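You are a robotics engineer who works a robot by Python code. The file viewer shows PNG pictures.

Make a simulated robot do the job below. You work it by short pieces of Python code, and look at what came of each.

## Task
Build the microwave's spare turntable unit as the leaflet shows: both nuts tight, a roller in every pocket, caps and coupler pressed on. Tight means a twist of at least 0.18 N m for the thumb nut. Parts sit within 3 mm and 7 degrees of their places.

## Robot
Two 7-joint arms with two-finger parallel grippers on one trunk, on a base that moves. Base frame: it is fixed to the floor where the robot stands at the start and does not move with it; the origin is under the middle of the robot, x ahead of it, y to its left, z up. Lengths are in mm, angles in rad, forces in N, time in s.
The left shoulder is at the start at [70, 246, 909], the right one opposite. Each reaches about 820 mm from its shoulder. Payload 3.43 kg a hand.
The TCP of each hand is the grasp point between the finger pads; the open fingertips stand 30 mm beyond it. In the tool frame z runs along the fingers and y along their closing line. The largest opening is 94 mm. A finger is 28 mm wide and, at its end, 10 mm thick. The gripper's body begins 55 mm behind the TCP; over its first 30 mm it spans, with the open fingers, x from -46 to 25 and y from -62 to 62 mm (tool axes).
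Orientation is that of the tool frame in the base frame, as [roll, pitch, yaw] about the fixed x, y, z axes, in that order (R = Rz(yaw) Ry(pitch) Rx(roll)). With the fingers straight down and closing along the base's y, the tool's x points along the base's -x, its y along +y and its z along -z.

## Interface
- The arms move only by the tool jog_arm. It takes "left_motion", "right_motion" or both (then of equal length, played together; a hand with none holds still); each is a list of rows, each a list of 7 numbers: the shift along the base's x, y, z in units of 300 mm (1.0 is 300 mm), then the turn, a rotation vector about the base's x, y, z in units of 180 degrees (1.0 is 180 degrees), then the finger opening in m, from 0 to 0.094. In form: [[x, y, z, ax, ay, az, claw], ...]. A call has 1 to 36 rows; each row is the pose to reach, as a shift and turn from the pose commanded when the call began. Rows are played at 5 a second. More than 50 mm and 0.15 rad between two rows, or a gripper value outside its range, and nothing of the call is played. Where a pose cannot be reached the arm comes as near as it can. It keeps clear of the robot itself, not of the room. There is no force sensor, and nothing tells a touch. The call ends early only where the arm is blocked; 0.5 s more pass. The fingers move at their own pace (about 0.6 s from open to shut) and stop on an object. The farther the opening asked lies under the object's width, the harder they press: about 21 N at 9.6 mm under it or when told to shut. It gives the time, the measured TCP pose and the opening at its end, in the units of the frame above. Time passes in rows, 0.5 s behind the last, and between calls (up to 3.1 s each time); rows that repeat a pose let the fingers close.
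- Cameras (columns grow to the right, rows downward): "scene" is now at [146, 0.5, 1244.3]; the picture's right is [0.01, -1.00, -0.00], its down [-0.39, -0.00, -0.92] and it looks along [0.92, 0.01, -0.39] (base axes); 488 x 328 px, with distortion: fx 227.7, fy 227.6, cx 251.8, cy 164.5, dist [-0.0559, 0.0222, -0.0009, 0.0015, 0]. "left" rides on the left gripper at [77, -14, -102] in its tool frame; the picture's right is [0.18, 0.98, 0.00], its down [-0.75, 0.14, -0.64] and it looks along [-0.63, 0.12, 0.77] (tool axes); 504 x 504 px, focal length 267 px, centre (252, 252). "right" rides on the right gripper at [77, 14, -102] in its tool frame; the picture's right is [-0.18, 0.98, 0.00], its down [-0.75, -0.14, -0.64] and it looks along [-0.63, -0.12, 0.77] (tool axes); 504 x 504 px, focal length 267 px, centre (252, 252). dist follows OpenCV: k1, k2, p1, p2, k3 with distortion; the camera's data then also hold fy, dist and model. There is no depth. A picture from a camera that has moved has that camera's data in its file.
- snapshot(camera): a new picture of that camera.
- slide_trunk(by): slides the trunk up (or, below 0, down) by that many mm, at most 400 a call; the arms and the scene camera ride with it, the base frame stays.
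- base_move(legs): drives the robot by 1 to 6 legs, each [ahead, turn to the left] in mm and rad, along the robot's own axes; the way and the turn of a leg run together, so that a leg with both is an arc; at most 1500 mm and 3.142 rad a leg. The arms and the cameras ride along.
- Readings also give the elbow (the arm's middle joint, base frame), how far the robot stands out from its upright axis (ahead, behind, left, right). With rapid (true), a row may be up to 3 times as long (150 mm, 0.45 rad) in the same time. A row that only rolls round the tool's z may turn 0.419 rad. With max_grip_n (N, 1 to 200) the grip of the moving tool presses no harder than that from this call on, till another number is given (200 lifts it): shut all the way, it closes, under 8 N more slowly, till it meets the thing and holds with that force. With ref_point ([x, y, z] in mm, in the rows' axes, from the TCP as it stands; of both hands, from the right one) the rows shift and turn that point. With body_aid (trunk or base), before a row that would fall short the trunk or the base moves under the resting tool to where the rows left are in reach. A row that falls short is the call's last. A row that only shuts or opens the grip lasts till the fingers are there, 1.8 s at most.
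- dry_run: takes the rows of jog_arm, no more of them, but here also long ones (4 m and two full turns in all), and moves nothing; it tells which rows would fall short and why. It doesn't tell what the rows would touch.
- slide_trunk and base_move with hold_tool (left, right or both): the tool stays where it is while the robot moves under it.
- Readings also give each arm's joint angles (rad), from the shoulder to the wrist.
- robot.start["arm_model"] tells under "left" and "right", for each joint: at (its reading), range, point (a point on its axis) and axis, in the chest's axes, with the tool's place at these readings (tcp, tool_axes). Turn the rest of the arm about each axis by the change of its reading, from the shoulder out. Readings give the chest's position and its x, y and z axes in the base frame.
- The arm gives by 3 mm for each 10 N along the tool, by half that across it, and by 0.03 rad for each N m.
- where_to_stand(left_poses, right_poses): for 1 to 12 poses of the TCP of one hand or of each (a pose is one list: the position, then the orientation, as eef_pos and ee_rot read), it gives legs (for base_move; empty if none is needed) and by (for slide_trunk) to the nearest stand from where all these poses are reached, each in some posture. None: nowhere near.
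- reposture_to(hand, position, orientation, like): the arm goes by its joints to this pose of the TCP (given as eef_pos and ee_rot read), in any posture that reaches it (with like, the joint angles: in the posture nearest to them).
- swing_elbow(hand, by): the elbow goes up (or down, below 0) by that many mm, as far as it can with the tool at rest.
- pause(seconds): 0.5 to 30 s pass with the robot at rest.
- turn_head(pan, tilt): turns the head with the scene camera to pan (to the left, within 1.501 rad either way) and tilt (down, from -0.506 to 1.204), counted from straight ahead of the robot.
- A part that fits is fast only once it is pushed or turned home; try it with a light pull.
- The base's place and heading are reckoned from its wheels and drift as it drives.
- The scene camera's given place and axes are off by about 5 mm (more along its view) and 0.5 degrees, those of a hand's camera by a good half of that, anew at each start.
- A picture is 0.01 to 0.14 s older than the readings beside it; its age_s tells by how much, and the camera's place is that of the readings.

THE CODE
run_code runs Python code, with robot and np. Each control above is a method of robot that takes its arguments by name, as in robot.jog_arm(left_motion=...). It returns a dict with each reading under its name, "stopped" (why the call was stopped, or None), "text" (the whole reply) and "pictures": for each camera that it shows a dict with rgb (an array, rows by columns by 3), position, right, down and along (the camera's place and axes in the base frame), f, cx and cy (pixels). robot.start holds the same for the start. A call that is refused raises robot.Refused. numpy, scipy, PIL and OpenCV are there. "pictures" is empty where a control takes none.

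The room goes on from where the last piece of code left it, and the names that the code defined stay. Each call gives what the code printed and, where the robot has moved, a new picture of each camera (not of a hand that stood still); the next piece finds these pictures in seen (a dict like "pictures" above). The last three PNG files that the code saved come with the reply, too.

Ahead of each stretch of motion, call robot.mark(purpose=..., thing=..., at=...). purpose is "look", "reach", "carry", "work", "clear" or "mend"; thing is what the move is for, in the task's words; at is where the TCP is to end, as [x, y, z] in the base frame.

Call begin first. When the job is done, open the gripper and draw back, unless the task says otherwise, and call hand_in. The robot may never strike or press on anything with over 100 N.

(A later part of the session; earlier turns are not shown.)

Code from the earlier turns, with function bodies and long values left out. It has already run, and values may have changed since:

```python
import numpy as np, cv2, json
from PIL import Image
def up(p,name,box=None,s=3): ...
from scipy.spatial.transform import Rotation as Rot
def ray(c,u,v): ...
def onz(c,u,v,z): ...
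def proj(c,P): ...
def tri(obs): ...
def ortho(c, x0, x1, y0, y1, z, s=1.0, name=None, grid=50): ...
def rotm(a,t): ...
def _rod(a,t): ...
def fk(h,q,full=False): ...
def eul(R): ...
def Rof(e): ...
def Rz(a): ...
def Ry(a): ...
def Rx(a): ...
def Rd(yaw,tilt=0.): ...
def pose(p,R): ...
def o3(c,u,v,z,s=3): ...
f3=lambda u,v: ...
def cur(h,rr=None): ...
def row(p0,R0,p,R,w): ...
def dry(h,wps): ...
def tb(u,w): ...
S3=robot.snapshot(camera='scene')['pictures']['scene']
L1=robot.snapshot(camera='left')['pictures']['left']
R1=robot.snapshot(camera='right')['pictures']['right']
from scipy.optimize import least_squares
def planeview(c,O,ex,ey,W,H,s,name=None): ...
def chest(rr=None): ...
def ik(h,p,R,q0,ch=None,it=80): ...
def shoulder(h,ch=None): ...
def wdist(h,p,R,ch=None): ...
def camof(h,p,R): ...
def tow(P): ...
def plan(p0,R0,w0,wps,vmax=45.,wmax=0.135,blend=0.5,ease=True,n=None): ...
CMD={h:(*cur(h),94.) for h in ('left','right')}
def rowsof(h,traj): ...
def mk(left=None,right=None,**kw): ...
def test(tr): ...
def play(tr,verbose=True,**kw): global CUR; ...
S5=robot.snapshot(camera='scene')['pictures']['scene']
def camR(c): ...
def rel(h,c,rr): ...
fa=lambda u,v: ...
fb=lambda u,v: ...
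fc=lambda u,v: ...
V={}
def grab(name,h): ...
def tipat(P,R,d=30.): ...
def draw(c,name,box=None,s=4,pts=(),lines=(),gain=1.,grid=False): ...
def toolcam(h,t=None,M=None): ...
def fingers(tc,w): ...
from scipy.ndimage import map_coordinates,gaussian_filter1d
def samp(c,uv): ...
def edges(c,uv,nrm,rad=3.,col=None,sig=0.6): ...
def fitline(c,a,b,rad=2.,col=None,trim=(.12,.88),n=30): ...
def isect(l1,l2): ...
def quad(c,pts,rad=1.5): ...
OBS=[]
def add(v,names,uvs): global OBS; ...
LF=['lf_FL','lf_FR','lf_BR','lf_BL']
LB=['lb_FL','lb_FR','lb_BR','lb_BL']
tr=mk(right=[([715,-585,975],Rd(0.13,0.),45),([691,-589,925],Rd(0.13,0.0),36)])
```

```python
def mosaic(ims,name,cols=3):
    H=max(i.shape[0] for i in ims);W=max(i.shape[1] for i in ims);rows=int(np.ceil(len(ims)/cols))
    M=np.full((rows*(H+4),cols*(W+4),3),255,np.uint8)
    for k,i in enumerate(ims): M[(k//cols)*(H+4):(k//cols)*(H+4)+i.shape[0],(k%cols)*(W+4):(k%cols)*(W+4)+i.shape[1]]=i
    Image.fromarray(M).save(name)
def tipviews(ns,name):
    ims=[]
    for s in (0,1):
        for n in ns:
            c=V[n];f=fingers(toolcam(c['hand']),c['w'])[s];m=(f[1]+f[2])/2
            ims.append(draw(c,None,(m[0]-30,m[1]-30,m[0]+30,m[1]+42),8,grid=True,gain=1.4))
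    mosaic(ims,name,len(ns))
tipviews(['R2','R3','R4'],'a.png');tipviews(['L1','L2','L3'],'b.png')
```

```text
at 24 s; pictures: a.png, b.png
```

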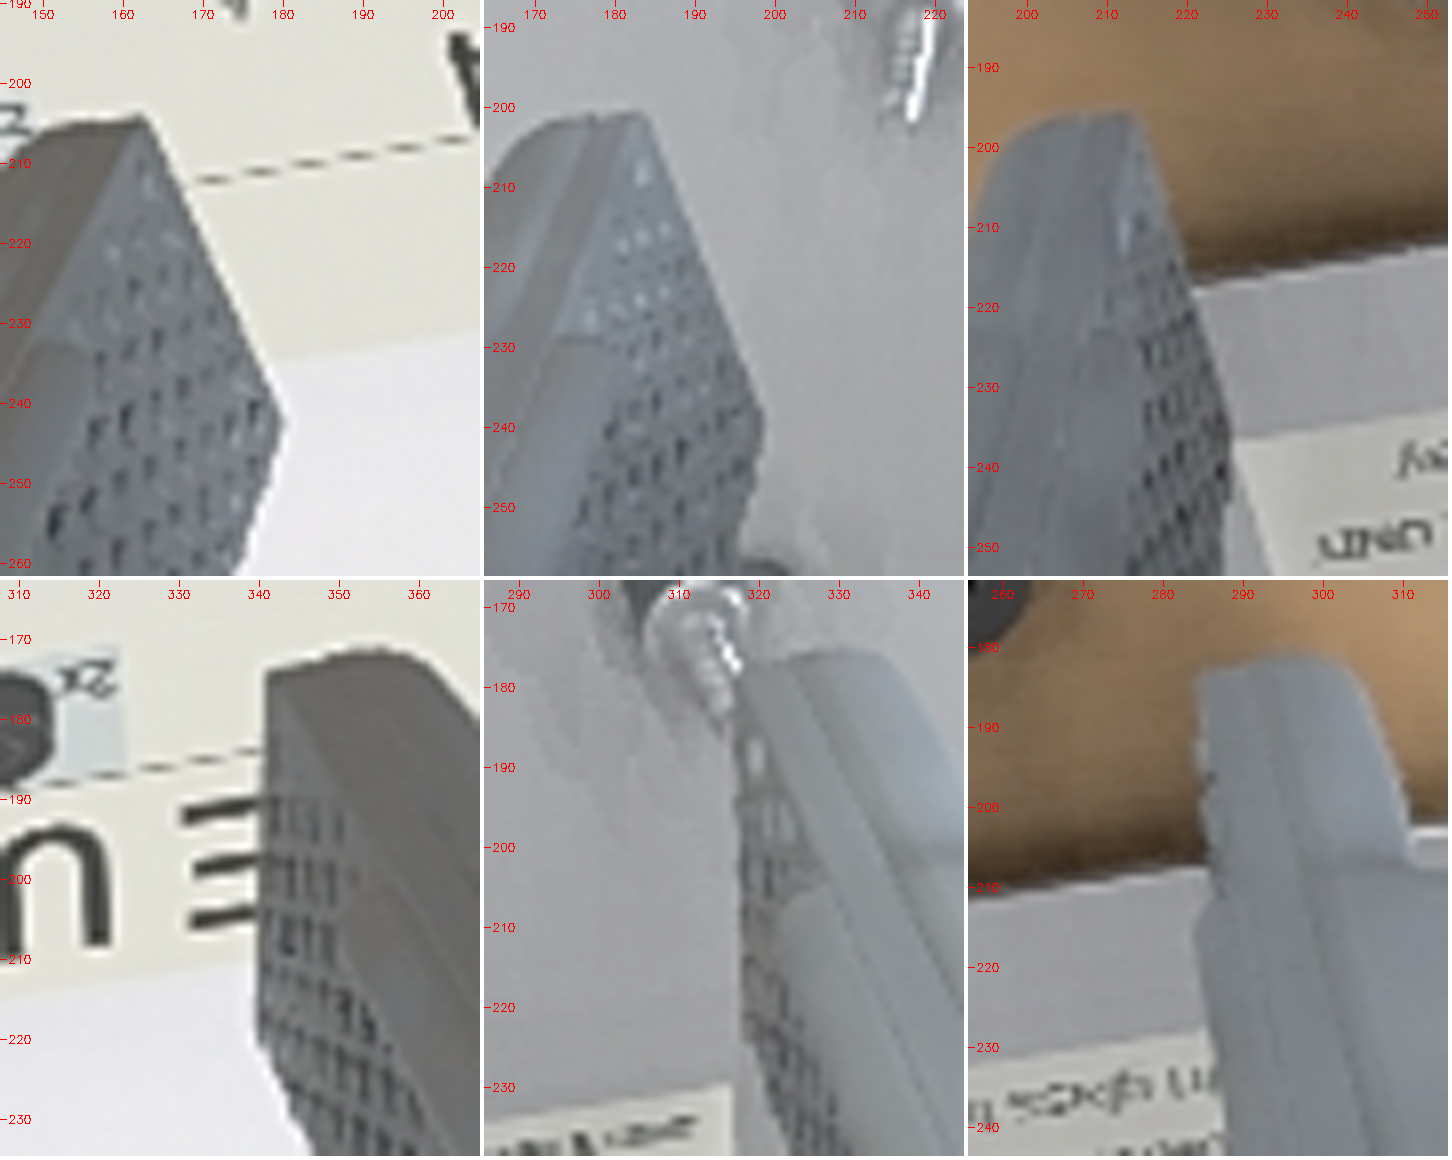

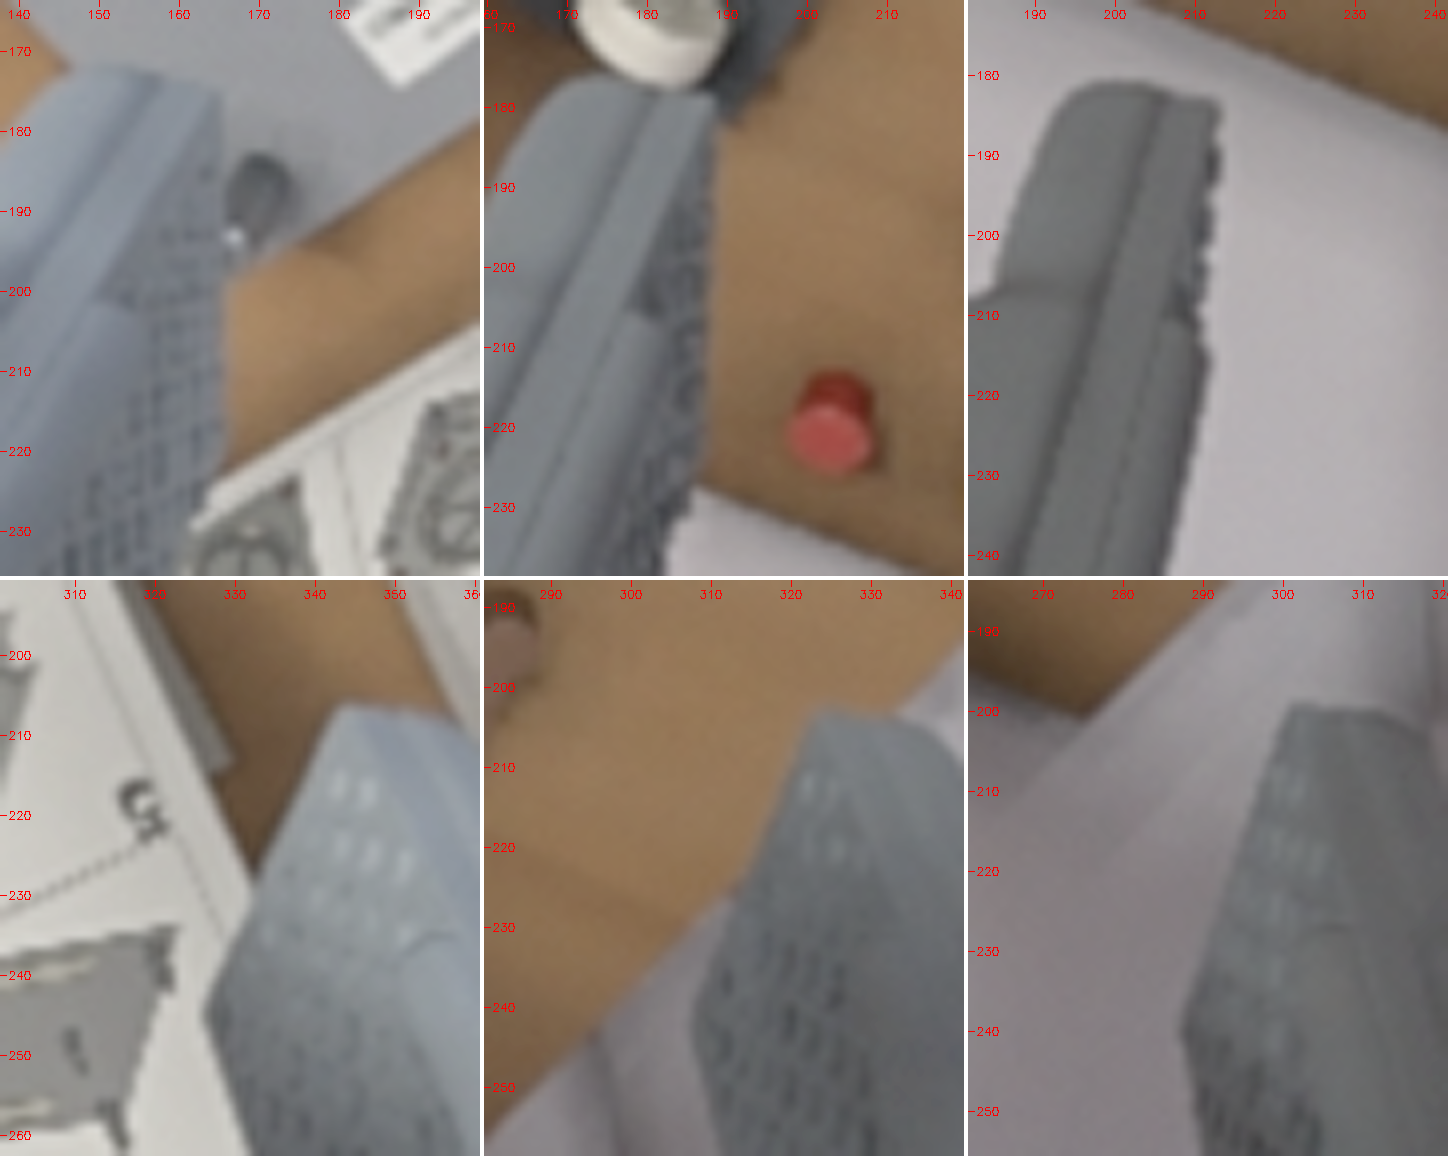

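```python
FO=[('right',94,-1,1,162.8,204.0),('right',94,-1,-1,180.3,242.0),('right',94,1,1,341.0,174.3),('right',94,1,-1,339.6,220),
('right',70.1,-1,1,183.6,200.6),('right',70.1,-1,-1,199,239),('right',70.1,1,1,316.8,177.8),('right',70.1,1,-1,317.7,223),
('right',36.2,-1,1,213.5,195.3),('right',36.2,-1,-1,225.8,235.5),('right',36.2,1,1,284,182.8),
('left',93.9,-1,1,165.2,175.3),('left',93.9,-1,-1,166,221),('left',93.9,1,1,343,206),('left',93.9,1,-1,326,245),
('left',70.2,-1,1,188.8,178.8),('left',70.2,-1,-1,187,224.5),('left',70.2,1,1,322.3,202.4),('left',70.2,1,-1,307.3,241.5),
('left',45.3,-1,1,213.2,183.2),('left',45.3,1,1,300.8,198.8),('left',45.3,1,-1,287.2,239.5)]
NOM={}
for h,s in (('left',-1),('right',1)):
    a=np.radians(10.6)*s;t=np.radians(40)
    rad=np.array([np.cos(a),np.sin(a),0]);rt=np.array([-np.sin(a),np.cos(a),0]);al=-np.sin(t)*rad+np.cos(t)*np.array([0,0,1.]);dn=np.cross(al,rt)
    NOM[h]=(78.7*rad+[0,0,-102.3],np.array([rt,dn,al]).T)
def orth(M): U,_,Vt=np.linalg.svd(M);return U@Vt
def tool_from_cam(c):
    t,M=NOM[c['hand']];R=orth(camR(c))@M.T;return c['position']-R@t,R
for n,c in V.items():
    if c['hand']!='scene':
        p,R=tool_from_cam(c);print(n,(p-c['p']).round(2),Rot.from_matrix(R@c['R'].T).as_rotvec().round(4))
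c=V['R4']
top=fitline(c,(228,236.5),(349.5,218),1.5,col=[1,1,.5],trim=(.03,.45));top2=fitline(c,(228,236.5),(349.5,218),1.5,col=[1,1,.5],trim=(.86,.98))
def cpt(c,a,b,d,rad=1.5,trim=(.1,.8)):
    # corner at a with edges toward b and d
    return isect(fitline(c,a,b,rad,trim=trim),fitline(c,a,d,rad,trim=trim))
add('R4',['lf_FL','lf_BL','lf_BR'],[cpt(c,(349.5,218),(331,221),(349,241)),cpt(c,(349,241),(341,242.2),(349.5,218)),cpt(c,(232,256.3),(286,249),(226.5,242))])
add('R4',['cFL','cFR','pinFL','pinFR','spA'],[(450.3,180.6),(137.7,230.2),(462.7,258.7),(149.5,297.5),(252.4,170.8)])
add('R3',['cFR','pinFL','pinFR'],[(84.7,53.6),(419.7,13.6),(86,91)])
add('R1',['cFL','cFR','cBL','spA','nutA','pinFL','pinFR'],[fb(432,212),fb(71,650),fb(720,540),fb(156,447),fb(699,144),fb(478,299),fb(138,682)])
add('L1',['cFR','cBL','spA','nutA','pinFL','pinFR'],[fa(71,398),fa(794,546),fa(143,163),fa(726,52),fa(407,90),fa(73,434)])
add('L2',['spB','nutB','cap2','cap3','tcorner'],[(150+684/6-.42,150+538/6-.42),(150+471/6-.42,150+481/6-.42),(150+465/6-.42,150+320/6-.42),(150+320/6-.42,150+430/6-.42),(150+757/6-.42,150+680/6-.42)])
add('L3',['spB','nutB','cap2','cap3','tcorner'],[f3(747,448),f3(493,366),f3(414,94),f3(294,293),f3(829,603)])
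def mkcam(p,R,t,M): 
    A=R@M;return dict(position=p+R@t,right=A[:,0],down=A[:,1],along=A[:,2],f=267.4,cx=251.5,cy=251.5)
CAL={h:(NOM[h][0].copy(),NOM[h][1].copy()) for h in NOM}
def toolest(c,wc=0.5):
    p,R=tool_from_cam(c);return wc*p+(1-wc)*c['p'],orth(.7*R+.3*c['R'])
PT={}
def BA(sig_t=0.5,sig_r=0.001,wc=0.5,verbose=True):
    names=sorted({o[1] for o in OBS if sum(1 for q in OBS if q[1]==o[1])>1});obs=[o for o in OBS if o[1] in names]
    views=sorted({o[0] for o in obs});T={v:toolest(V[v],wc) for v in views}
    P0=np.array([tri([(V[v],*uv) for v,m,uv in obs if m==n])[0] for n in names])
    def unpack(x):
        cal={h:(NOM[h][0]+x[6*i:6*i+3],_rv(x[6*i+3:6*i+6])@NOM[h][1]) for i,h in enumerate(('left','right'))}
        g=x[12:16];dv=x[16:16+6*len(views)].reshape(-1,6);P=P0+x[16+6*len(views):].reshape(-1,3)
        return cal,g,dv,P
    def res(x):
        cal,g,dv,P=unpack(x);r=[x[[0,1,2,6,7,8]]/2.,x[[3,4,5,9,10,11]]/.004,g/[2,1,.5,.5],(dv/([sig_t]*3+[sig_r]*3)).ravel()]
        cams={v:mkcam(T[v][0]+dv[i,:3],_rv(dv[i,3:])@T[v][1],*cal[V[v]['hand']]) for i,v in enumerate(views)}
        for v,n,uv in obs: r.append((proj(cams[v],P[names.index(n)])-uv)/(.2 if n[:2] in('lf','lb') else .4))
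        for h,w,s,sx,u,v in FO: r.append((proj(mkcam(np.zeros(3),np.eye(3),*cal[h]),[sx*(14+g[0])+g[3],s*(w/2+g[1]),30+g[2]])-[u,v])/.4)
        # level labels
        ls=[P[names.index(n),2] for n in LF+LB if n in names];r.append((np.array(ls)-np.mean(ls))/.1)
        return np.concatenate(r)
    x0=np.zeros(16+6*len(views)+P0.size);f=least_squares(res,x0,loss='soft_l1',f_scale=2.,x_scale='jac')
    cal,g,dv,P=unpack(f.x);sd=np.sqrt(np.diag(np.linalg.inv(f.jac.T@f.jac)))
    if verbose:
        print('cost',f.cost,len(f.fun)-len(x0));print('left',f.x[:6].round(4),sd[:6].round(4));print('right',f.x[6:12].round(4),sd[6:12].round(4));print('finger',g)
        for i,v in enumerate(views):print(v,dv[i,:3].round(2),(dv[i,3:]*1e3).round(1),'cam-eef',(tool_from_cam(V[v])[0]-V[v]['p']).round(2))
        for i,n in enumerate(names):print(n,P[i].round(1),sd[16+6*len(views)+3*i:][:3].round(1))
    for h in cal:CAL[h]=cal[h]
    for i,v in enumerate(views):V[v]['adj']=(T[v][0]+dv[i,:3],_rv(dv[i,3:])@T[v][1])
    PT.update(dict(zip(names,P)));return f
_rv=lambda v:Rot.from_rotvec(v).as_matrix()
for wc in (0,1):print(wc,BA(wc=wc,verbose=False).cost)
f=BA()
```

```text
L2 [-1.18  0.38  0.14] [-0.  0. -0.]
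R2 [-0.79 -0.97 -0.59] [0.001 0.002 0.001]
L3 [ 0.39 -0.37 -0.11] [-0.     0.002  0.001]
R3 [-0.85 -1.9   0.21] [-0.001 -0.002 -0.002]
L1 [-0.24 -0.18  0.24] [0.001 0.    0.001]
R1 [ 0.42 -1.03  0.44] [0.001 0.    0.001]
R4 [-0.08  0.05  0.5 ] [ 0.    -0.003 -0.003]
0 45.31388377221907
1 44.80405469553767
cost 43.875010825351055 100
left [ 0.512 -0.082  2.921  0.007  0.004  0.001] [0.582 0.304 0.746 0.002 0.002 0.002]
right [ 0.848 -0.895  1.992  0.     0.001 -0.004] [0.578 0.275 0.735 0.002 0.002 0.002]
finger [-0.119  0.983 -0.278 -0.114]
L1 [-0.21 -0.23  0.24] [-0.6  0.6  0.5] cam-eef [-0.24 -0.18  0.24]
L2 [-0.03  0.12  0.07] [ 0.2 -0.   0.1] cam-eef [-1.18  0.38  0.14]
L3 [ 0.03 -0.12 -0.07] [-0.1  0.  -0. ] cam-eef [ 0.39 -0.37 -0.11]
R1 [0.16 0.18 0.07] [ 0.6 -0.3 -0.1] cam-eef [ 0.42 -1.03  0.44]
R3 [ 0.02 -0.02 -0.15] [ 0.  -0.  -0.4] cam-eef [-0.85 -1.9   0.21]
R4 [ 0.03  0.07 -0.15] [-0.   0.   0.1] cam-eef [-0.08  0.05  0.5 ]
cBL [ 941.6 -415.9  845.1] [1.4 0.8 2.3]
cFL [ 703.2 -447.8  847.5] [0.9 1.  1.6]
cFR [ 734.6 -684.6  846.7] [0.7 0.6 1.3]
cap2 [1062.5  343.9  849.8] [1.4 0.6 2.3]
cap3 [1116.8  332.   851. ] [1.9 0.7 2.2]
lb_BL [ 931.2 -487.8  848.3] [0.9 0.6 1. ]
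lb_BR [ 944.3 -587.2  848.3] [0.9 0.6 1. ]
lb_FL [ 908.9 -490.6  848.3] [0.8 0.5 1. ]
lb_FR [ 922.  -590.2  848.3] [0.8 0.5 1. ]
lf_BL [ 752.7 -511.2  848.3] [0.7 0.4 1. ]
lf_BR [ 765.7 -610.5  848.3] [0.7 0.4 1. ]
lf_FL [ 730.7 -514.2  848.3] [0.6 0.4 1. ]
lf_FR [ 743.8 -613.4  848.3] [0.7 0.4 1. ]
nutA [ 764.3 -360.1  850.5] [0.8 0.7 1.9]
nutB [1106.8  374.2  850.6] [2.4 0.7 2.9]
pinFL [ 725.  -464.1  905.7] [0.6 0.5 1. ]
pinFR [ 751.2 -662.8  904.8] [0.7 0.5 1.1]
spA [ 688.2 -588.4  848.3] [0.8 0.5 1.5]
spB [1093.2  438.2  843.8] [4.8 3.  6.5]
tcorner [1132.5  499.3  838.8] [13.1 10.7 14.3]
at 24 s; pictures: none, as the robot has not moved
```

```python
def cam(v,adj=True):
    c=V[v] if isinstance(v,str) else v
    if c['hand']=='scene': return c
    p,R=c['adj'] if (adj and 'adj' in c) else toolest(c)
    d=mkcam(p,R,*CAL[c['hand']]);d['rgb']=c['rgb'];d['hand']=c['hand'];return d
def circ(P,r,a=None,R=None):
    a=np.linspace(0,2*np.pi,73) if a is None else a
    Q=r*np.stack([np.cos(a),np.sin(a),0*a],1)
    return np.array(P,float)+(Q if R is None else Q@R.T)
def fitmodel(curves,x0,free,rad=(3,2,1.2),prior=None,fs=.3,verbose=False):
    """curves(x)-> list of (cam, Nx3 points, colour rising outward(left normal) or None, weight)"""
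    x=np.array(x0,float);free=list(free)
    for rd in rad:
        data=[]
        for c,Pp,col,wt in curves(x):
            uv=proj(c,Pp);tg=np.gradient(uv,axis=0);tg/=np.linalg.norm(tg,axis=1)[:,None]+1e-9;nr=np.stack([-tg[:,1],tg[:,0]],1)
            e,g=edges(c,uv,nr,rd,col);m=np.median(g[g>0]) if (g>0).any() else 1
            data.append((e,nr,wt*np.clip(g/m,0,1)*(g>1.0)))
        def res(z):
            y=x.copy();y[free]=z
            r=[((proj(c,Pp)-e)*nr).sum(1)*w for (c,Pp,_,_),(e,nr,w) in zip(curves(y),data)]
            if prior: r.append(np.array(prior(y))*fs)
            return np.concatenate(r)
        f=least_squares(res,x[free],loss='cauchy',f_scale=fs);x[free]=f.x
    if verbose: print('rms',np.sqrt(np.mean(f.fun**2)).round(3),'med',np.median(np.abs(f.fun)).round(3))
    return x,[d[0][d[2]>.2] for d in data]
def arc(c,P,r,side,span=160,n=24,R=None):
    # side: 0 = toward the camera, 180 = away
    d=np.array(c['position'])-P
    if R is not None:d=R.T@d
    a=np.arctan2(d[1],d[0])+np.radians(side)+np.radians(np.linspace(-span/2,span/2,n))
    return circ(P,r,a,R)
def showfit(c,curves,x,name=None,s=10,m=12,gain=1.6,pts=()):
    ls=[proj(c,Pp) for cc,Pp,_,_ in curves(x) if cc is c];al=np.vstack(ls)
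    return draw(c,name,(*(al.min(0)-m),*(al.max(0)+m)),s,lines=ls,gain=gain,pts=pts)
def cylcurves(cs,col=None,hole=False,bottom=True,near=False):
    def f(x):
        P=x[:3];o=[]
        for c in cs:
            o.append((c,arc(c,P,x[3],180,175),col,1))
            if bottom:o.append((c,arc(c,P-[0,0,x[4]],x[3],0,165),col,1))
            if near:o.append((c,arc(c,P,x[3],0,140),None,.6))
            if hole:o.append((c,arc(c,P,x[5],0,345),None,.6))
        return o
    return f
c4=cam('R4');cv=cylcurves([c4],hole=True,near=False)
xa,_=fitmodel(cv,[688.2,-588.4,848.3,7.6,8,2.8],[0,1,3,4,5],verbose=True);print(xa)
c3=cam('L3');cv2_=cylcurves([c3],hole=True)
P=onz(c3,*f3(747,448),848.3)
xb,_=fitmodel(cv2_,[*P,7.6,8,2.8],[0,1,3,4,5],verbose=True);print(xb)
P=onz(c3,*f3(493,366),850.5);cv3=cylcurves([c3],hole=True,near=True)
xn,_=fitmodel(cv3,[*P,15,8,2.5],[0,1,3,4,5],verbose=True);print(xn)
P=onz(c3,*f3(414,94),855);cv4=cylcurves([c3],near=True)
xc,_=fitmodel(cv4,[*P,9,14,2.5],[0,1,3,4],verbose=True);print(xc)
mosaic([showfit(c4,cv,xa,gain=2),showfit(c3,cv2_,xb,gain=2),showfit(c3,cv3,xn,s=8),showfit(c3,cv4,xc,s=8)],'a.png',2)
```

```text
rms 0.081 med 0.053
[ 688.297 -588.592  848.3      7.948    7.372    2.936]
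rms 0.056 med 0.032
[1090.226  436.479  848.3      7.767    7.793    2.799]
rms 0.203 med 0.037
[1106.842  374.435  850.5     13.035   11.311    2.5  ]
rms 0.146 med 0.076
[1060.087  344.374  855.       7.783   12.82     2.5  ]
at 24 s; pictures: a.png
```

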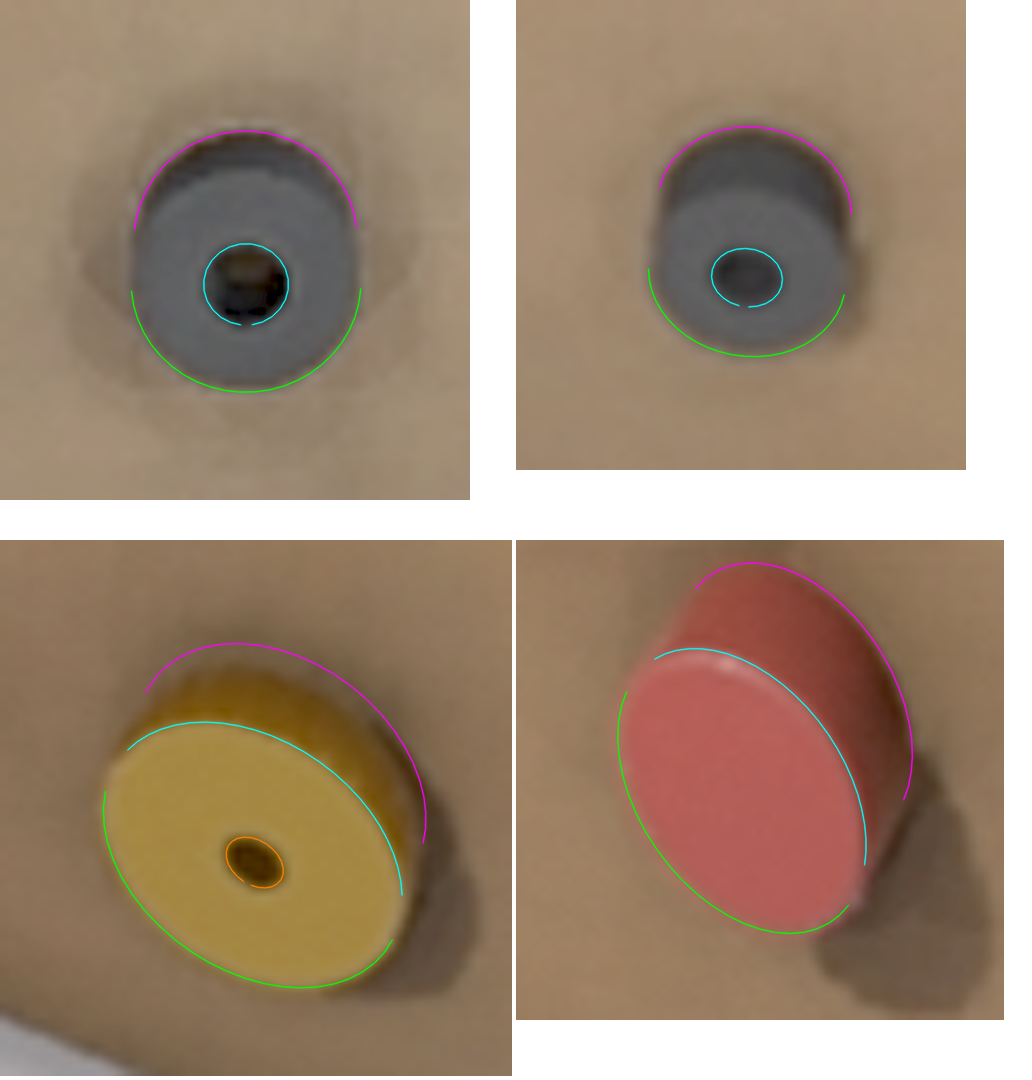

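```python
ZT=840.5
def rebase(h,p):
    CMD[h]=(np.array(p,float),CMD[h][1],CMD[h][2])
rebase('right',CMD['right'][0]+[0.5,0.3,0.7]);rebase('left',CMD['left'][0]+[-0.9,0.2,0.9])
def hold(tr,h,w,n=1):
    p,R,_=tr[h][-1]
    for k in tr: tr[k]+= [(p,R,w) if k==h else tr[k][-1]]*n
    return tr
def gpose(P,R,xo,clear,zt=ZT):
    """TCP so that the vertical axis through P crosses the tip edge at tool x=xo, lowest finger corner 'clear' above zt"""
    s=abs(R[2,0]);tip=np.array([P[0],P[1],0.])-xo*np.array([R[0,0],R[1,0],0]);tip[2]=zt+clear+14*s
    return tip-30*R[:,2]
RB=Rd(0.25,0.3);gB=gpose([1091.5,437.3],RB,7,1.0);RA=Rd(0.13);gA=gpose(xa,RA,0,1.3)
print(gA,gB,wdist('left',gB,RB))
tr=mk(left=[(gB+[0,0,55]-25*RB[:,2],RB,38),(gB+[0,0,22]-8*RB[:,2],RB,36,20)],right=[(gA+[0,0,15],RA,32),(gA,RA,30,10)])
hold(tr,'right',30);hold(tr,'right',0)
N,t=test(tr);print(N,t)
if 'every row' in t:
    robot.mark(purpose="reach",thing="near spacer",at=list(map(float,gA)))
    play(tr);grab('R5','right');grab('L4','left')
    mosaic([draw(V['R5'],None,(190,140,320,280),6,gain=1.6,grid=True),draw(V['L4'],None,(190,140,320,280),6,gain=1.6,grid=True)],'a.png',2)
```

```text
[ 688.297 -588.592  871.8  ] [1089.389  436.761  874.297] 592.5479465479543
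9 every row is in reach
left pos [1088.3  436.8  903.5] err [ 1.2  0.6 -0.4] rot err [ 0.001 -0.002 -0.001] w 36.7 q [2.429, 2.009, 1.326, 0.89, -1.569, -1.777, 0.318] elbow [752.7, 248.1, 1036.0] chest z 1115.1 t 26.4
right pos [ 689.  -589.3  872.4] err [ 0.7 -0.7  0.6] rot err [ 0.002  0.001 -0.   ] w 14.3 q [1.56, 0.899, 1.431, 1.934, -1.098, -1.726, 0.792] elbow [368.7, -689.6, 1109.0] chest z 1115.1 t 26.4
at 26 s; pictures: scene, right, left, a.png
```

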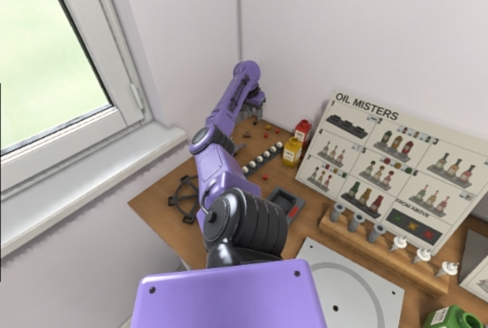

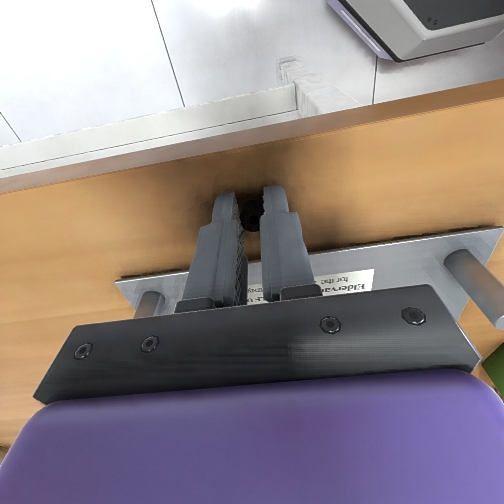

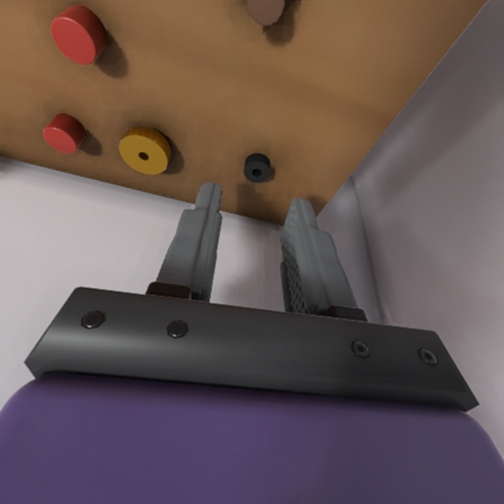

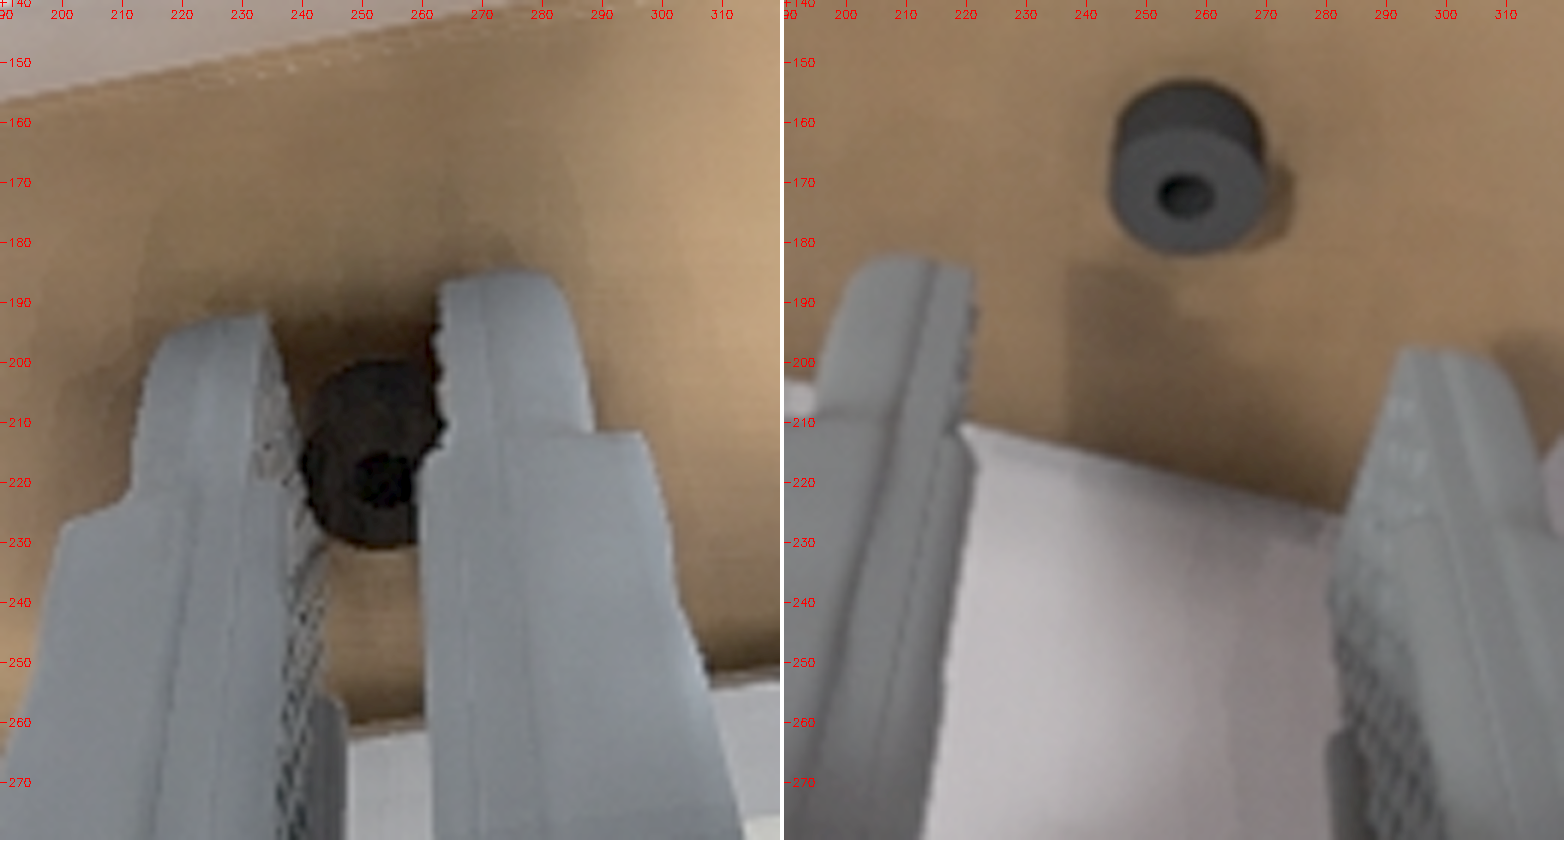

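```python
def tcam(v):
    c=V[v];d=mkcam(np.zeros(3),np.eye(3),*CAL[c['hand']]);d['rgb']=c['rgb'];return d
def fitcirc(c,P,r,arcs=((0,345),),free=(0,1,3),col=None,rad=(2.5,1.5,1.),R=None):
    cv=lambda x:[(c,arc(c,x[:3],x[3],sd,sp,max(8,int(sp/10)),R),col,1) for sd,sp in arcs]
    x,_=fitmodel(cv,[*P,r],free,rad=rad);return x,cv
def ctr(v,uv,z,r,**k):
    c=cam(v);x,cv=fitcirc(c,onz(c,*uv,z),r,**k);return proj(c,x[:3]),x
for v,pts in (('L3',dict(spB=((249,149),848.3,2.9),nutB=((164,121.7),850.5,2.5),cap2=((137.7,31),853.5,8),cap3=((97.7,97.3),853.5,8))),
              ('L4',dict(spB=((256.7,172.2),848.3,2.9),nutB=((143.5,156),850.5,2.5),cap2=((74,41),853.5,8),cap3=((59.5,139.5),853.5,8)))):
    for n,(uv,z,r_) in pts.items():
        p,x=ctr(v,uv,z,r_);print(v,n,p,x);add(v,[n],[p])
c=V['R5']
add('R5',['lf_FL','cFR'],[cpt(c,(374.5,268.8),(320,276),(373.5,288)),(114.5,280.5)])
f=BA()
c=cam('R5');P=onz(c,253.4,219.4,848.3);p,R=V['R5']['adj'];print('spacer in tool',R.T@(P-p),P)
c3,c4_=cam('L3'),cam('L4');cv=cylcurves([c3,c4_],hole=True)
xb,_=fitmodel(cv,[*PT['spB'],7.9,8,2.9],[0,1,2,3,4,5],verbose=True);print(xb)
cv=cylcurves([c4_],hole=True)
xb2,_=fitmodel(cv,[*PT['spB'],7.95,8,2.9],[0,1,2,4,5],verbose=True);print(xb2)
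```

```text
L3 spB [248.592 149.289] [1090.217  436.467  848.3      2.797]
L3 nutB [164.3   121.892] [1106.897  374.413  850.5      2.499]
L3 cap2 [136.986  31.828] [1061.004  344.203  853.5      7.884]
L3 cap3 [97.361 97.373] [1114.703  332.343  853.5      7.937]
L4 spB [256.521 172.322] [1090.229  436.795  848.3      2.859]
L4 nutB [143.25  155.779] [1107.17   374.136  850.5      2.638]
L4 cap2 [73.249 41.452] [1061.047  344.279  853.5      7.759]
L4 cap3 [ 59.2   140.411] [1114.939  332.545  853.5      7.898]
cost 45.48022068686893 112
left [ 0.621 -0.04   2.89   0.007  0.004  0.001] [0.564 0.295 0.744 0.002 0.002 0.001]
right [ 0.955 -0.838  1.972  0.001  0.001 -0.004] [0.564 0.272 0.734 0.001 0.002 0.002]
finger [-0.11   0.995 -0.308 -0.117]
L1 [-0.24 -0.25  0.21] [-0.6  0.6  0.5] cam-eef [-0.24 -0.18  0.24]
L2 [0.04 0.18 0.09] [ 0.2 -0.1  0.1] cam-eef [-1.18  0.38  0.14]
L3 [-0.07 -0.27  0.09] [-0.1 -0.   0. ] cam-eef [ 0.39 -0.37 -0.11]
L4 [ 0.04  0.09 -0.18] [ 0.1  0.  -0. ] cam-eef [-0.25  0.05 -1.11]
R1 [0.21 0.21 0.07] [ 0.7 -0.4 -0.1] cam-eef [ 0.42 -1.03  0.44]
R3 [ 0.06 -0.18 -0.04] [-0.1 -0.  -0.4] cam-eef [-0.85 -1.9   0.21]
R4 [ 0.19 -0.11 -0.03] [-0.  -0.  -0.1] cam-eef [-0.08  0.05  0.5 ]
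R5 [-0.22  0.34 -0.22] [-0.1  0.1  0.2] cam-eef [ 0.16 -1.43 -0.62]
cBL [ 941.6 -416.2  845.4] [1.3 0.8 2.2]
cFL [ 703.3 -448.1  847.7] [0.9 0.9 1.6]
cFR [ 734.7 -684.8  846.9] [0.7 0.5 1. ]
cap2 [1061.9  343.7  851.9] [0.9 0.5 1.4]
cap3 [1116.4  331.8  851.8] [1.3 0.6 1.4]
lb_BL [ 931.2 -488.   848.7] [0.8 0.5 0.9]
lb_BR [ 944.3 -587.4  848.7] [0.8 0.5 0.9]
lb_FL [ 908.9 -490.9  848.7] [0.8 0.5 0.9]
lb_FR [ 922.  -590.4  848.7] [0.8 0.5 0.9]
lf_BL [ 752.7 -511.4  848.7] [0.6 0.4 0.9]
lf_BR [ 765.8 -610.7  848.7] [0.6 0.4 0.9]
lf_FL [ 730.8 -514.5  848.7] [0.6 0.4 0.9]
lf_FR [ 743.9 -613.6  848.7] [0.6 0.4 0.9]
nutA [ 764.4 -360.4  850.7] [0.8 0.7 1.9]
nutB [1107.   374.2  850.6] [1.5 0.5 1.8]
pinFL [ 725.1 -464.3  906. ] [0.6 0.4 0.9]
pinFR [ 751.2 -663.   905.1] [0.7 0.5 1. ]
spA [ 688.3 -588.6  848.7] [0.7 0.4 1.4]
spB [1093.3  438.1  844.2] [3.  1.5 3.9]
tcorner [1134.1  500.4  837.4] [12.6 10.2 13.8]
spacer in tool [-1.358  0.052 23.564] [ 690.183 -589.395  848.3  ]
rms 0.112 med 0.048
[1092.881  437.881  844.818    7.968    8.094    2.901]
rms 0.124 med 0.044
[1092.47   437.736  845.372    7.95     8.16     2.921]
at 26 s; pictures: none, as the robot has not moved
```

```python
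c3=cam('R3');c1=cam('R1');l1=cam('L1')
for nm,a,b,d in (('studR',(216.3,200.5),fb(343,689),fa(360,548)),('studL',None,fb(491,545),fa(502,425))):
    print(nm,tri([(c1,*b),(l1,*d)]+([(c3,*a)] if a else [])))
def studcurves(cs):
    def f(x):
        o=[]
        for c in cs:
            o+=[(c,arc(c,np.array([x[0],x[1],848.7]),x[3],0,150),None,1),(c,arc(c,x[:3],x[3],0,150),None,.5),(c,arc(c,x[:3],x[3],90,70,8),None,.5),(c,arc(c,x[:3],x[3],-90,70,8),None,.5)]
        return o
    return f
cv=studcurves([c3]);ims=[]
for uv in ((218.2,188),(312.3,172.5)):
    x,_=fitmodel(cv,[*onz(c3,*uv,864),5.3],[0,1,2,3],rad=(2,1.5,1));print(x);ims.append(showfit(c3,cv,x,m=18))
    if uv[0]<250: sR=x
    else: sL=x
mosaic(ims,'a.png',2)
print((sR+sL)/2,np.linalg.norm((sR-sL)[:2]),np.mean([PT[n] for n in LF+LB],0))
```

```text
studR (array([ 843.261, -593.617,  885.627]), [0.66, 2.19, 1.56])
studL (array([ 830.22 , -503.706,  886.815]), [1.71, 1.71])
[ 842.99  -595.211  865.774    5.736]
[ 831.296 -506.491  865.487    5.682]
[ 837.143 -550.851  865.63     5.709] 89.4872727006147 [ 837.456 -550.85   848.703]
at 26 s; pictures: a.png
```

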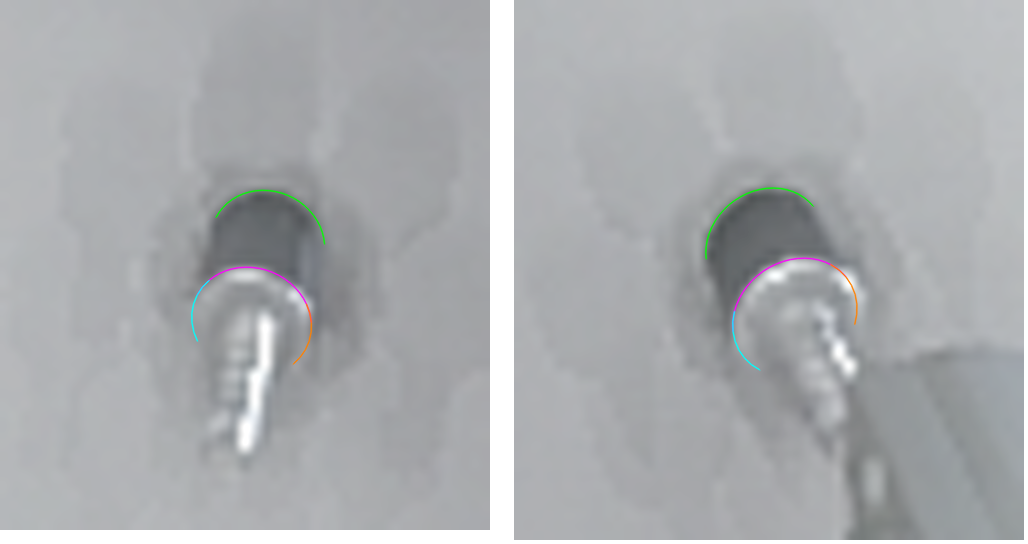

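```python
o,d=ray(c3,215.6,200.3);t=(np.array([843.2,-595.4])-o[:2])@d[:2]/(d[:2]@d[:2]);print('stud tip',o+t*d)
STR=np.array([843.2,-595.4]);STL=np.array([831.6,-506.3])
gB=gpose([1092.7,437.8],RB,7,1.2,zt=837.3)
pa=V['L4']['adj'][0];print('left adj-cmd',pa-CMD['left'][0],'right',V['R5']['adj'][0]-CMD['right'][0])
gBc=gB-0.6*(pa-CMD['left'][0])
hA=np.array([STR[0]-1.6,STR[1],936.])
tr=mk(left=[(gBc+[0,0,10],RB,32,20),(gBc,RB,30,8)],right=[(gA+[4,0,45],RA,0),([760,-592,942],RA,0),(hA+[-15,0,5],RA,0),(hA,RA,0,15)])
hold(tr,'left',30);hold(tr,'left',0)
N,t=test(tr);print(N,t)
if 'every row' in t:
    robot.mark(purpose="carry",thing="near spacer",at=list(map(float,hA)))
    play(tr);grab('R6','right');grab('L5','left')
    mosaic([draw(V['R6'],None,(200,130,310,260),7,gain=1.6,grid=True),draw(V['L5'],None,(200,130,310,260),7,gain=1.6,grid=True)],'a.png',2)
```

```text
stud tip [ 843.315 -595.046  887.504]
left adj-cmd [ 1.112  0.736 -1.173] right [ 0.56  -1.086  0.064]
10 every row is in reach
left pos [1090.8  437.1  873.1] err [0.9 0.3 1.1] rot err [-0.001  0.005 -0.   ] w 14.7 q [2.494, 2.021, 1.227, 0.846, -1.604, -1.688, 0.264] elbow [755.7, 241.2, 1029.9] chest z 1116.8 t 29.0
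right pos [ 842.1 -595.3  936.8] err [0.5 0.1 0.8] rot err [ 0.002  0.001 -0.   ] w 14.3 q [1.618, 0.386, 1.529, 1.232, -0.909, -1.901, 0.681] elbow [510.3, -633.3, 1128.4] chest z 1116.8 t 29.0
at 29 s; pictures: scene, right, left, a.png
```

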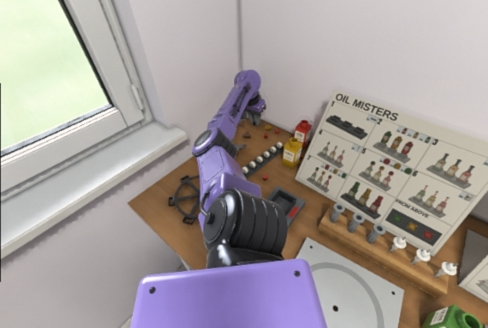

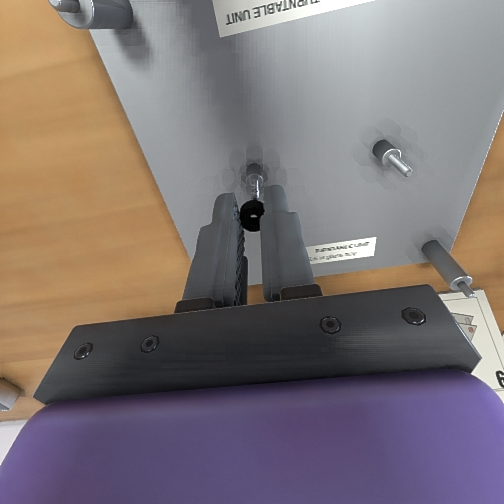

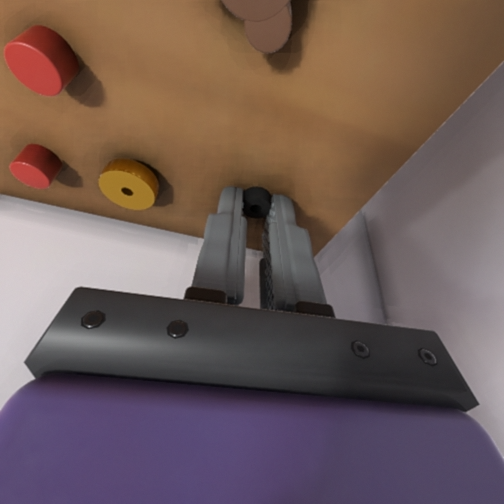

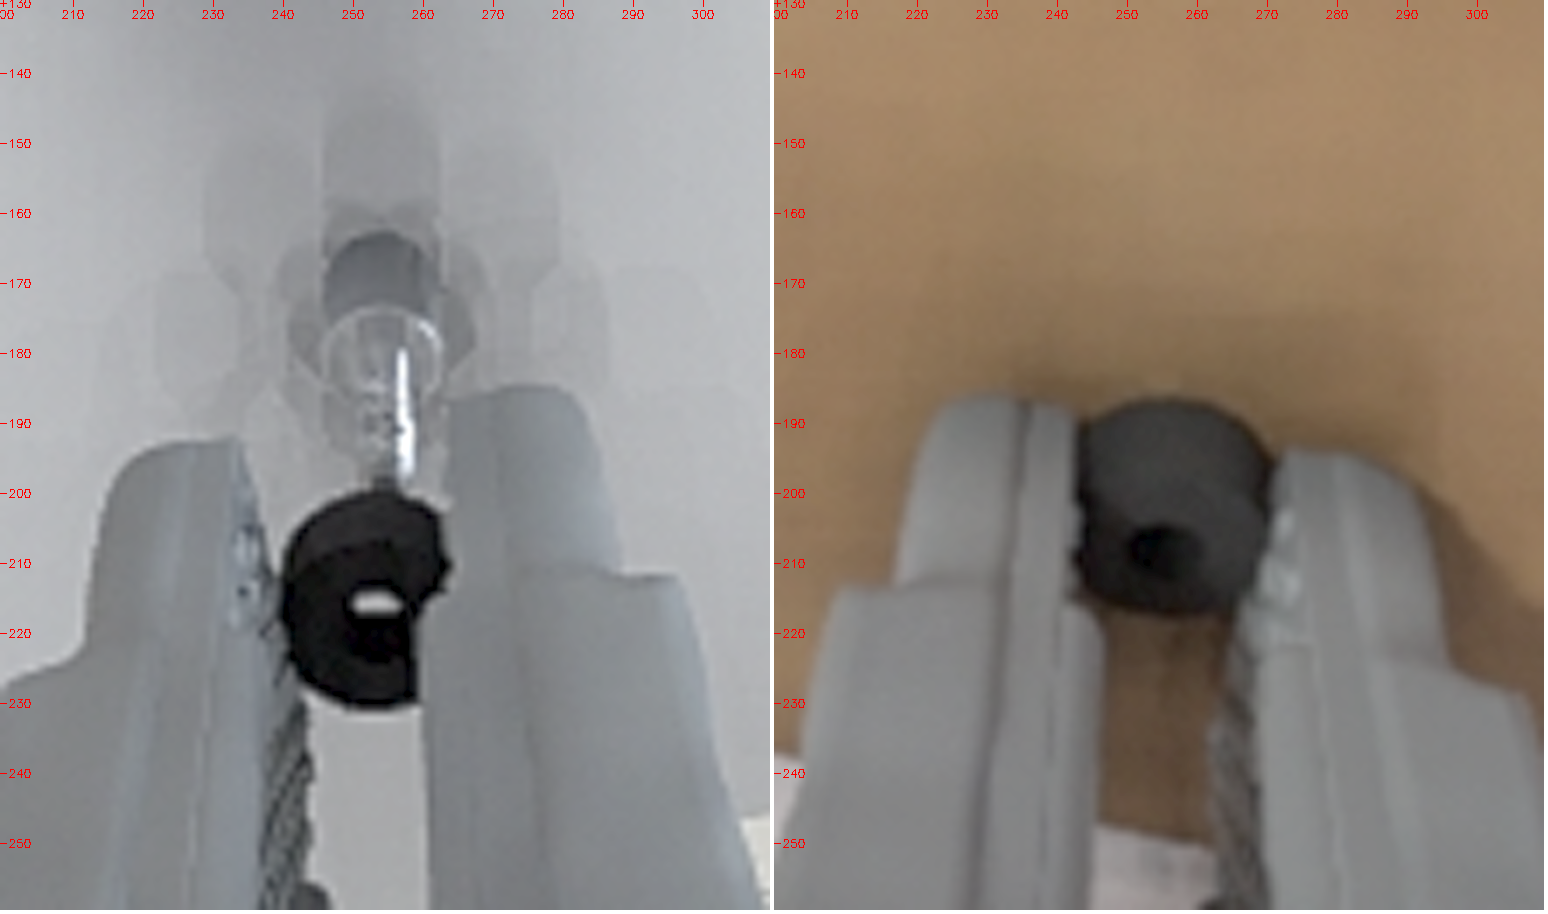

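```python
c=V['R6']
add('R6',['lf_BR','lb_FL','lb_BL'],[cpt(c,(220,37.5),(300,19),(213.5,2)),cpt(c,(375.5,237),(315,245.5),(375.3,255.5)),cpt(c,(375.3,255.5),(318,263.5),(375.5,237))])
f=BA(verbose=False)
def heldcurves(c,r,h,hr,sides=((180,130),(0,130)),R0=np.diag([1.,-1,-1]),holearc=(0,345),col=None):
    # x: top centre (3), lean about tool y, lean about tool x
    def f(x):
        R=Rx(x[4])@Ry(x[3])@R0;P=x[:3]
        o=[(c,arc(c,P,r,*sides[0],R=R),col,1),(c,arc(c,P-h*R[:,2],r,*sides[1],R=R),col,1)]
        if hr:o.append((c,arc(c,P,hr,*holearc,R=R),None,.5))
        return o
    return f
tc=tcam('R6');cv=heldcurves(tc,7.95,8.0,2.92,sides=((205,110),(-12,125)),holearc=(0,90))
xh,_=fitmodel(cv,[-1.3,0,23.5,0,0],[0,1,2],verbose=True);print('held',xh)
xh2,_=fitmodel(cv,xh,[0,1,2,3],verbose=True);print('held',xh2)
c6=cam('R6');c3=cam('R3');ZP=PT['lf_BR'][2];print(ZP,V['R6']['adj'][0])
def studcurves(cs,full=True):
    def f(x):
        o=[]
        for c in cs:
            o+=[(c,arc(c,np.array([x[0],x[1],ZP]),x[3],0,150),None,1),(c,arc(c,x[:3],x[3],0,200),None,.5)]
        return o
    return f
ims=[showfit(tc,cv,xh,gain=2.5)]
for P in (STR,STL):
    for cs in ([c6],[c6,c3]):
        cv2=studcurves(cs);x,_=fitmodel(cv2,[*P,866,5.9],[0,1,2,3],rad=(2,1.5,1));print(x)
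        if len(cs)==1:
            ims.append(showfit(c6,cv2,x,m=22,s=8,gain=.8,pts=[proj(c6,[[x[0],x[1],z] for z in (880,885,890)])]))
            if P is STR:xs6=x
mosaic(ims,'a.png',3)
import cv2
```

```text
rms 0.165 med 0.094
held [-2.261 -0.141 24.883  0.     0.   ]
rms 0.139 med 0.042
held [-1.719  0.066 22.814  0.143  0.   ]
848.6567593724982 [ 842.136 -596.468  936.857]
[ 843.188 -595.22   866.341    6.08 ]
Traceback (most recent call last):
  File "code29", line 29, in <module>
    ims.append(showfit(c6,cv2,x,m=22,s=8,gain=.8,pts=[proj(c6,[[x[0],x[1],z] for z in (880,885,890)])]))
               ~~~~~~~^^^^^^^^^^^^^^^^^^^^^^^^^^^^^^^^^^^^^^^^^^^^^^^^^^^^^^^^^^^^^^^^^^^^^^^^^^^^^^^^^
  File "code24", line 36, in showfit
    return draw(c,name,(*(al.min(0)-m),*(al.max(0)+m)),s,lines=ls,gain=gain,pts=pts)
  File "code19", line 7, in draw
    im=cv2.resize(im[box[1]:box[3],box[0]:box[2]],None,fx=s,fy=s,interpolation=cv2.INTER_CUBIC)
       ^^^^^^^^^^
AttributeError: 'function' object has no attribute 'resize'
at 29 s; pictures: none, as the robot has not moved
```

```python
import cv2
ims=[showfit(tc,cv,xh,gain=2.5),showfit(tc,cv,xh2,gain=2.5)]
for P in (STR,STL):
    for cs in ([c6],[c6,c3]):
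        cvs=studcurves(cs);x,_=fitmodel(cvs,[*P,866,5.9],[0,1,2,3],rad=(2,1.5,1));print(x)
        if len(cs)==1:
            ims.append(showfit(c6,cvs,x,m=22,s=9,gain=.8,pts=[proj(c6,[[x[0],x[1],z] for z in (880,885,890)])]))
            if P is STR:xs6=x
mosaic(ims,'a.png',2)
```

```text
[ 843.188 -595.22   866.341    6.08 ]
[ 843.154 -595.211  866.074    6.017]
[ 831.32  -506.392  866.102    5.844]
[ 831.312 -506.387  865.936    5.818]
at 29 s; pictures: a.png
```

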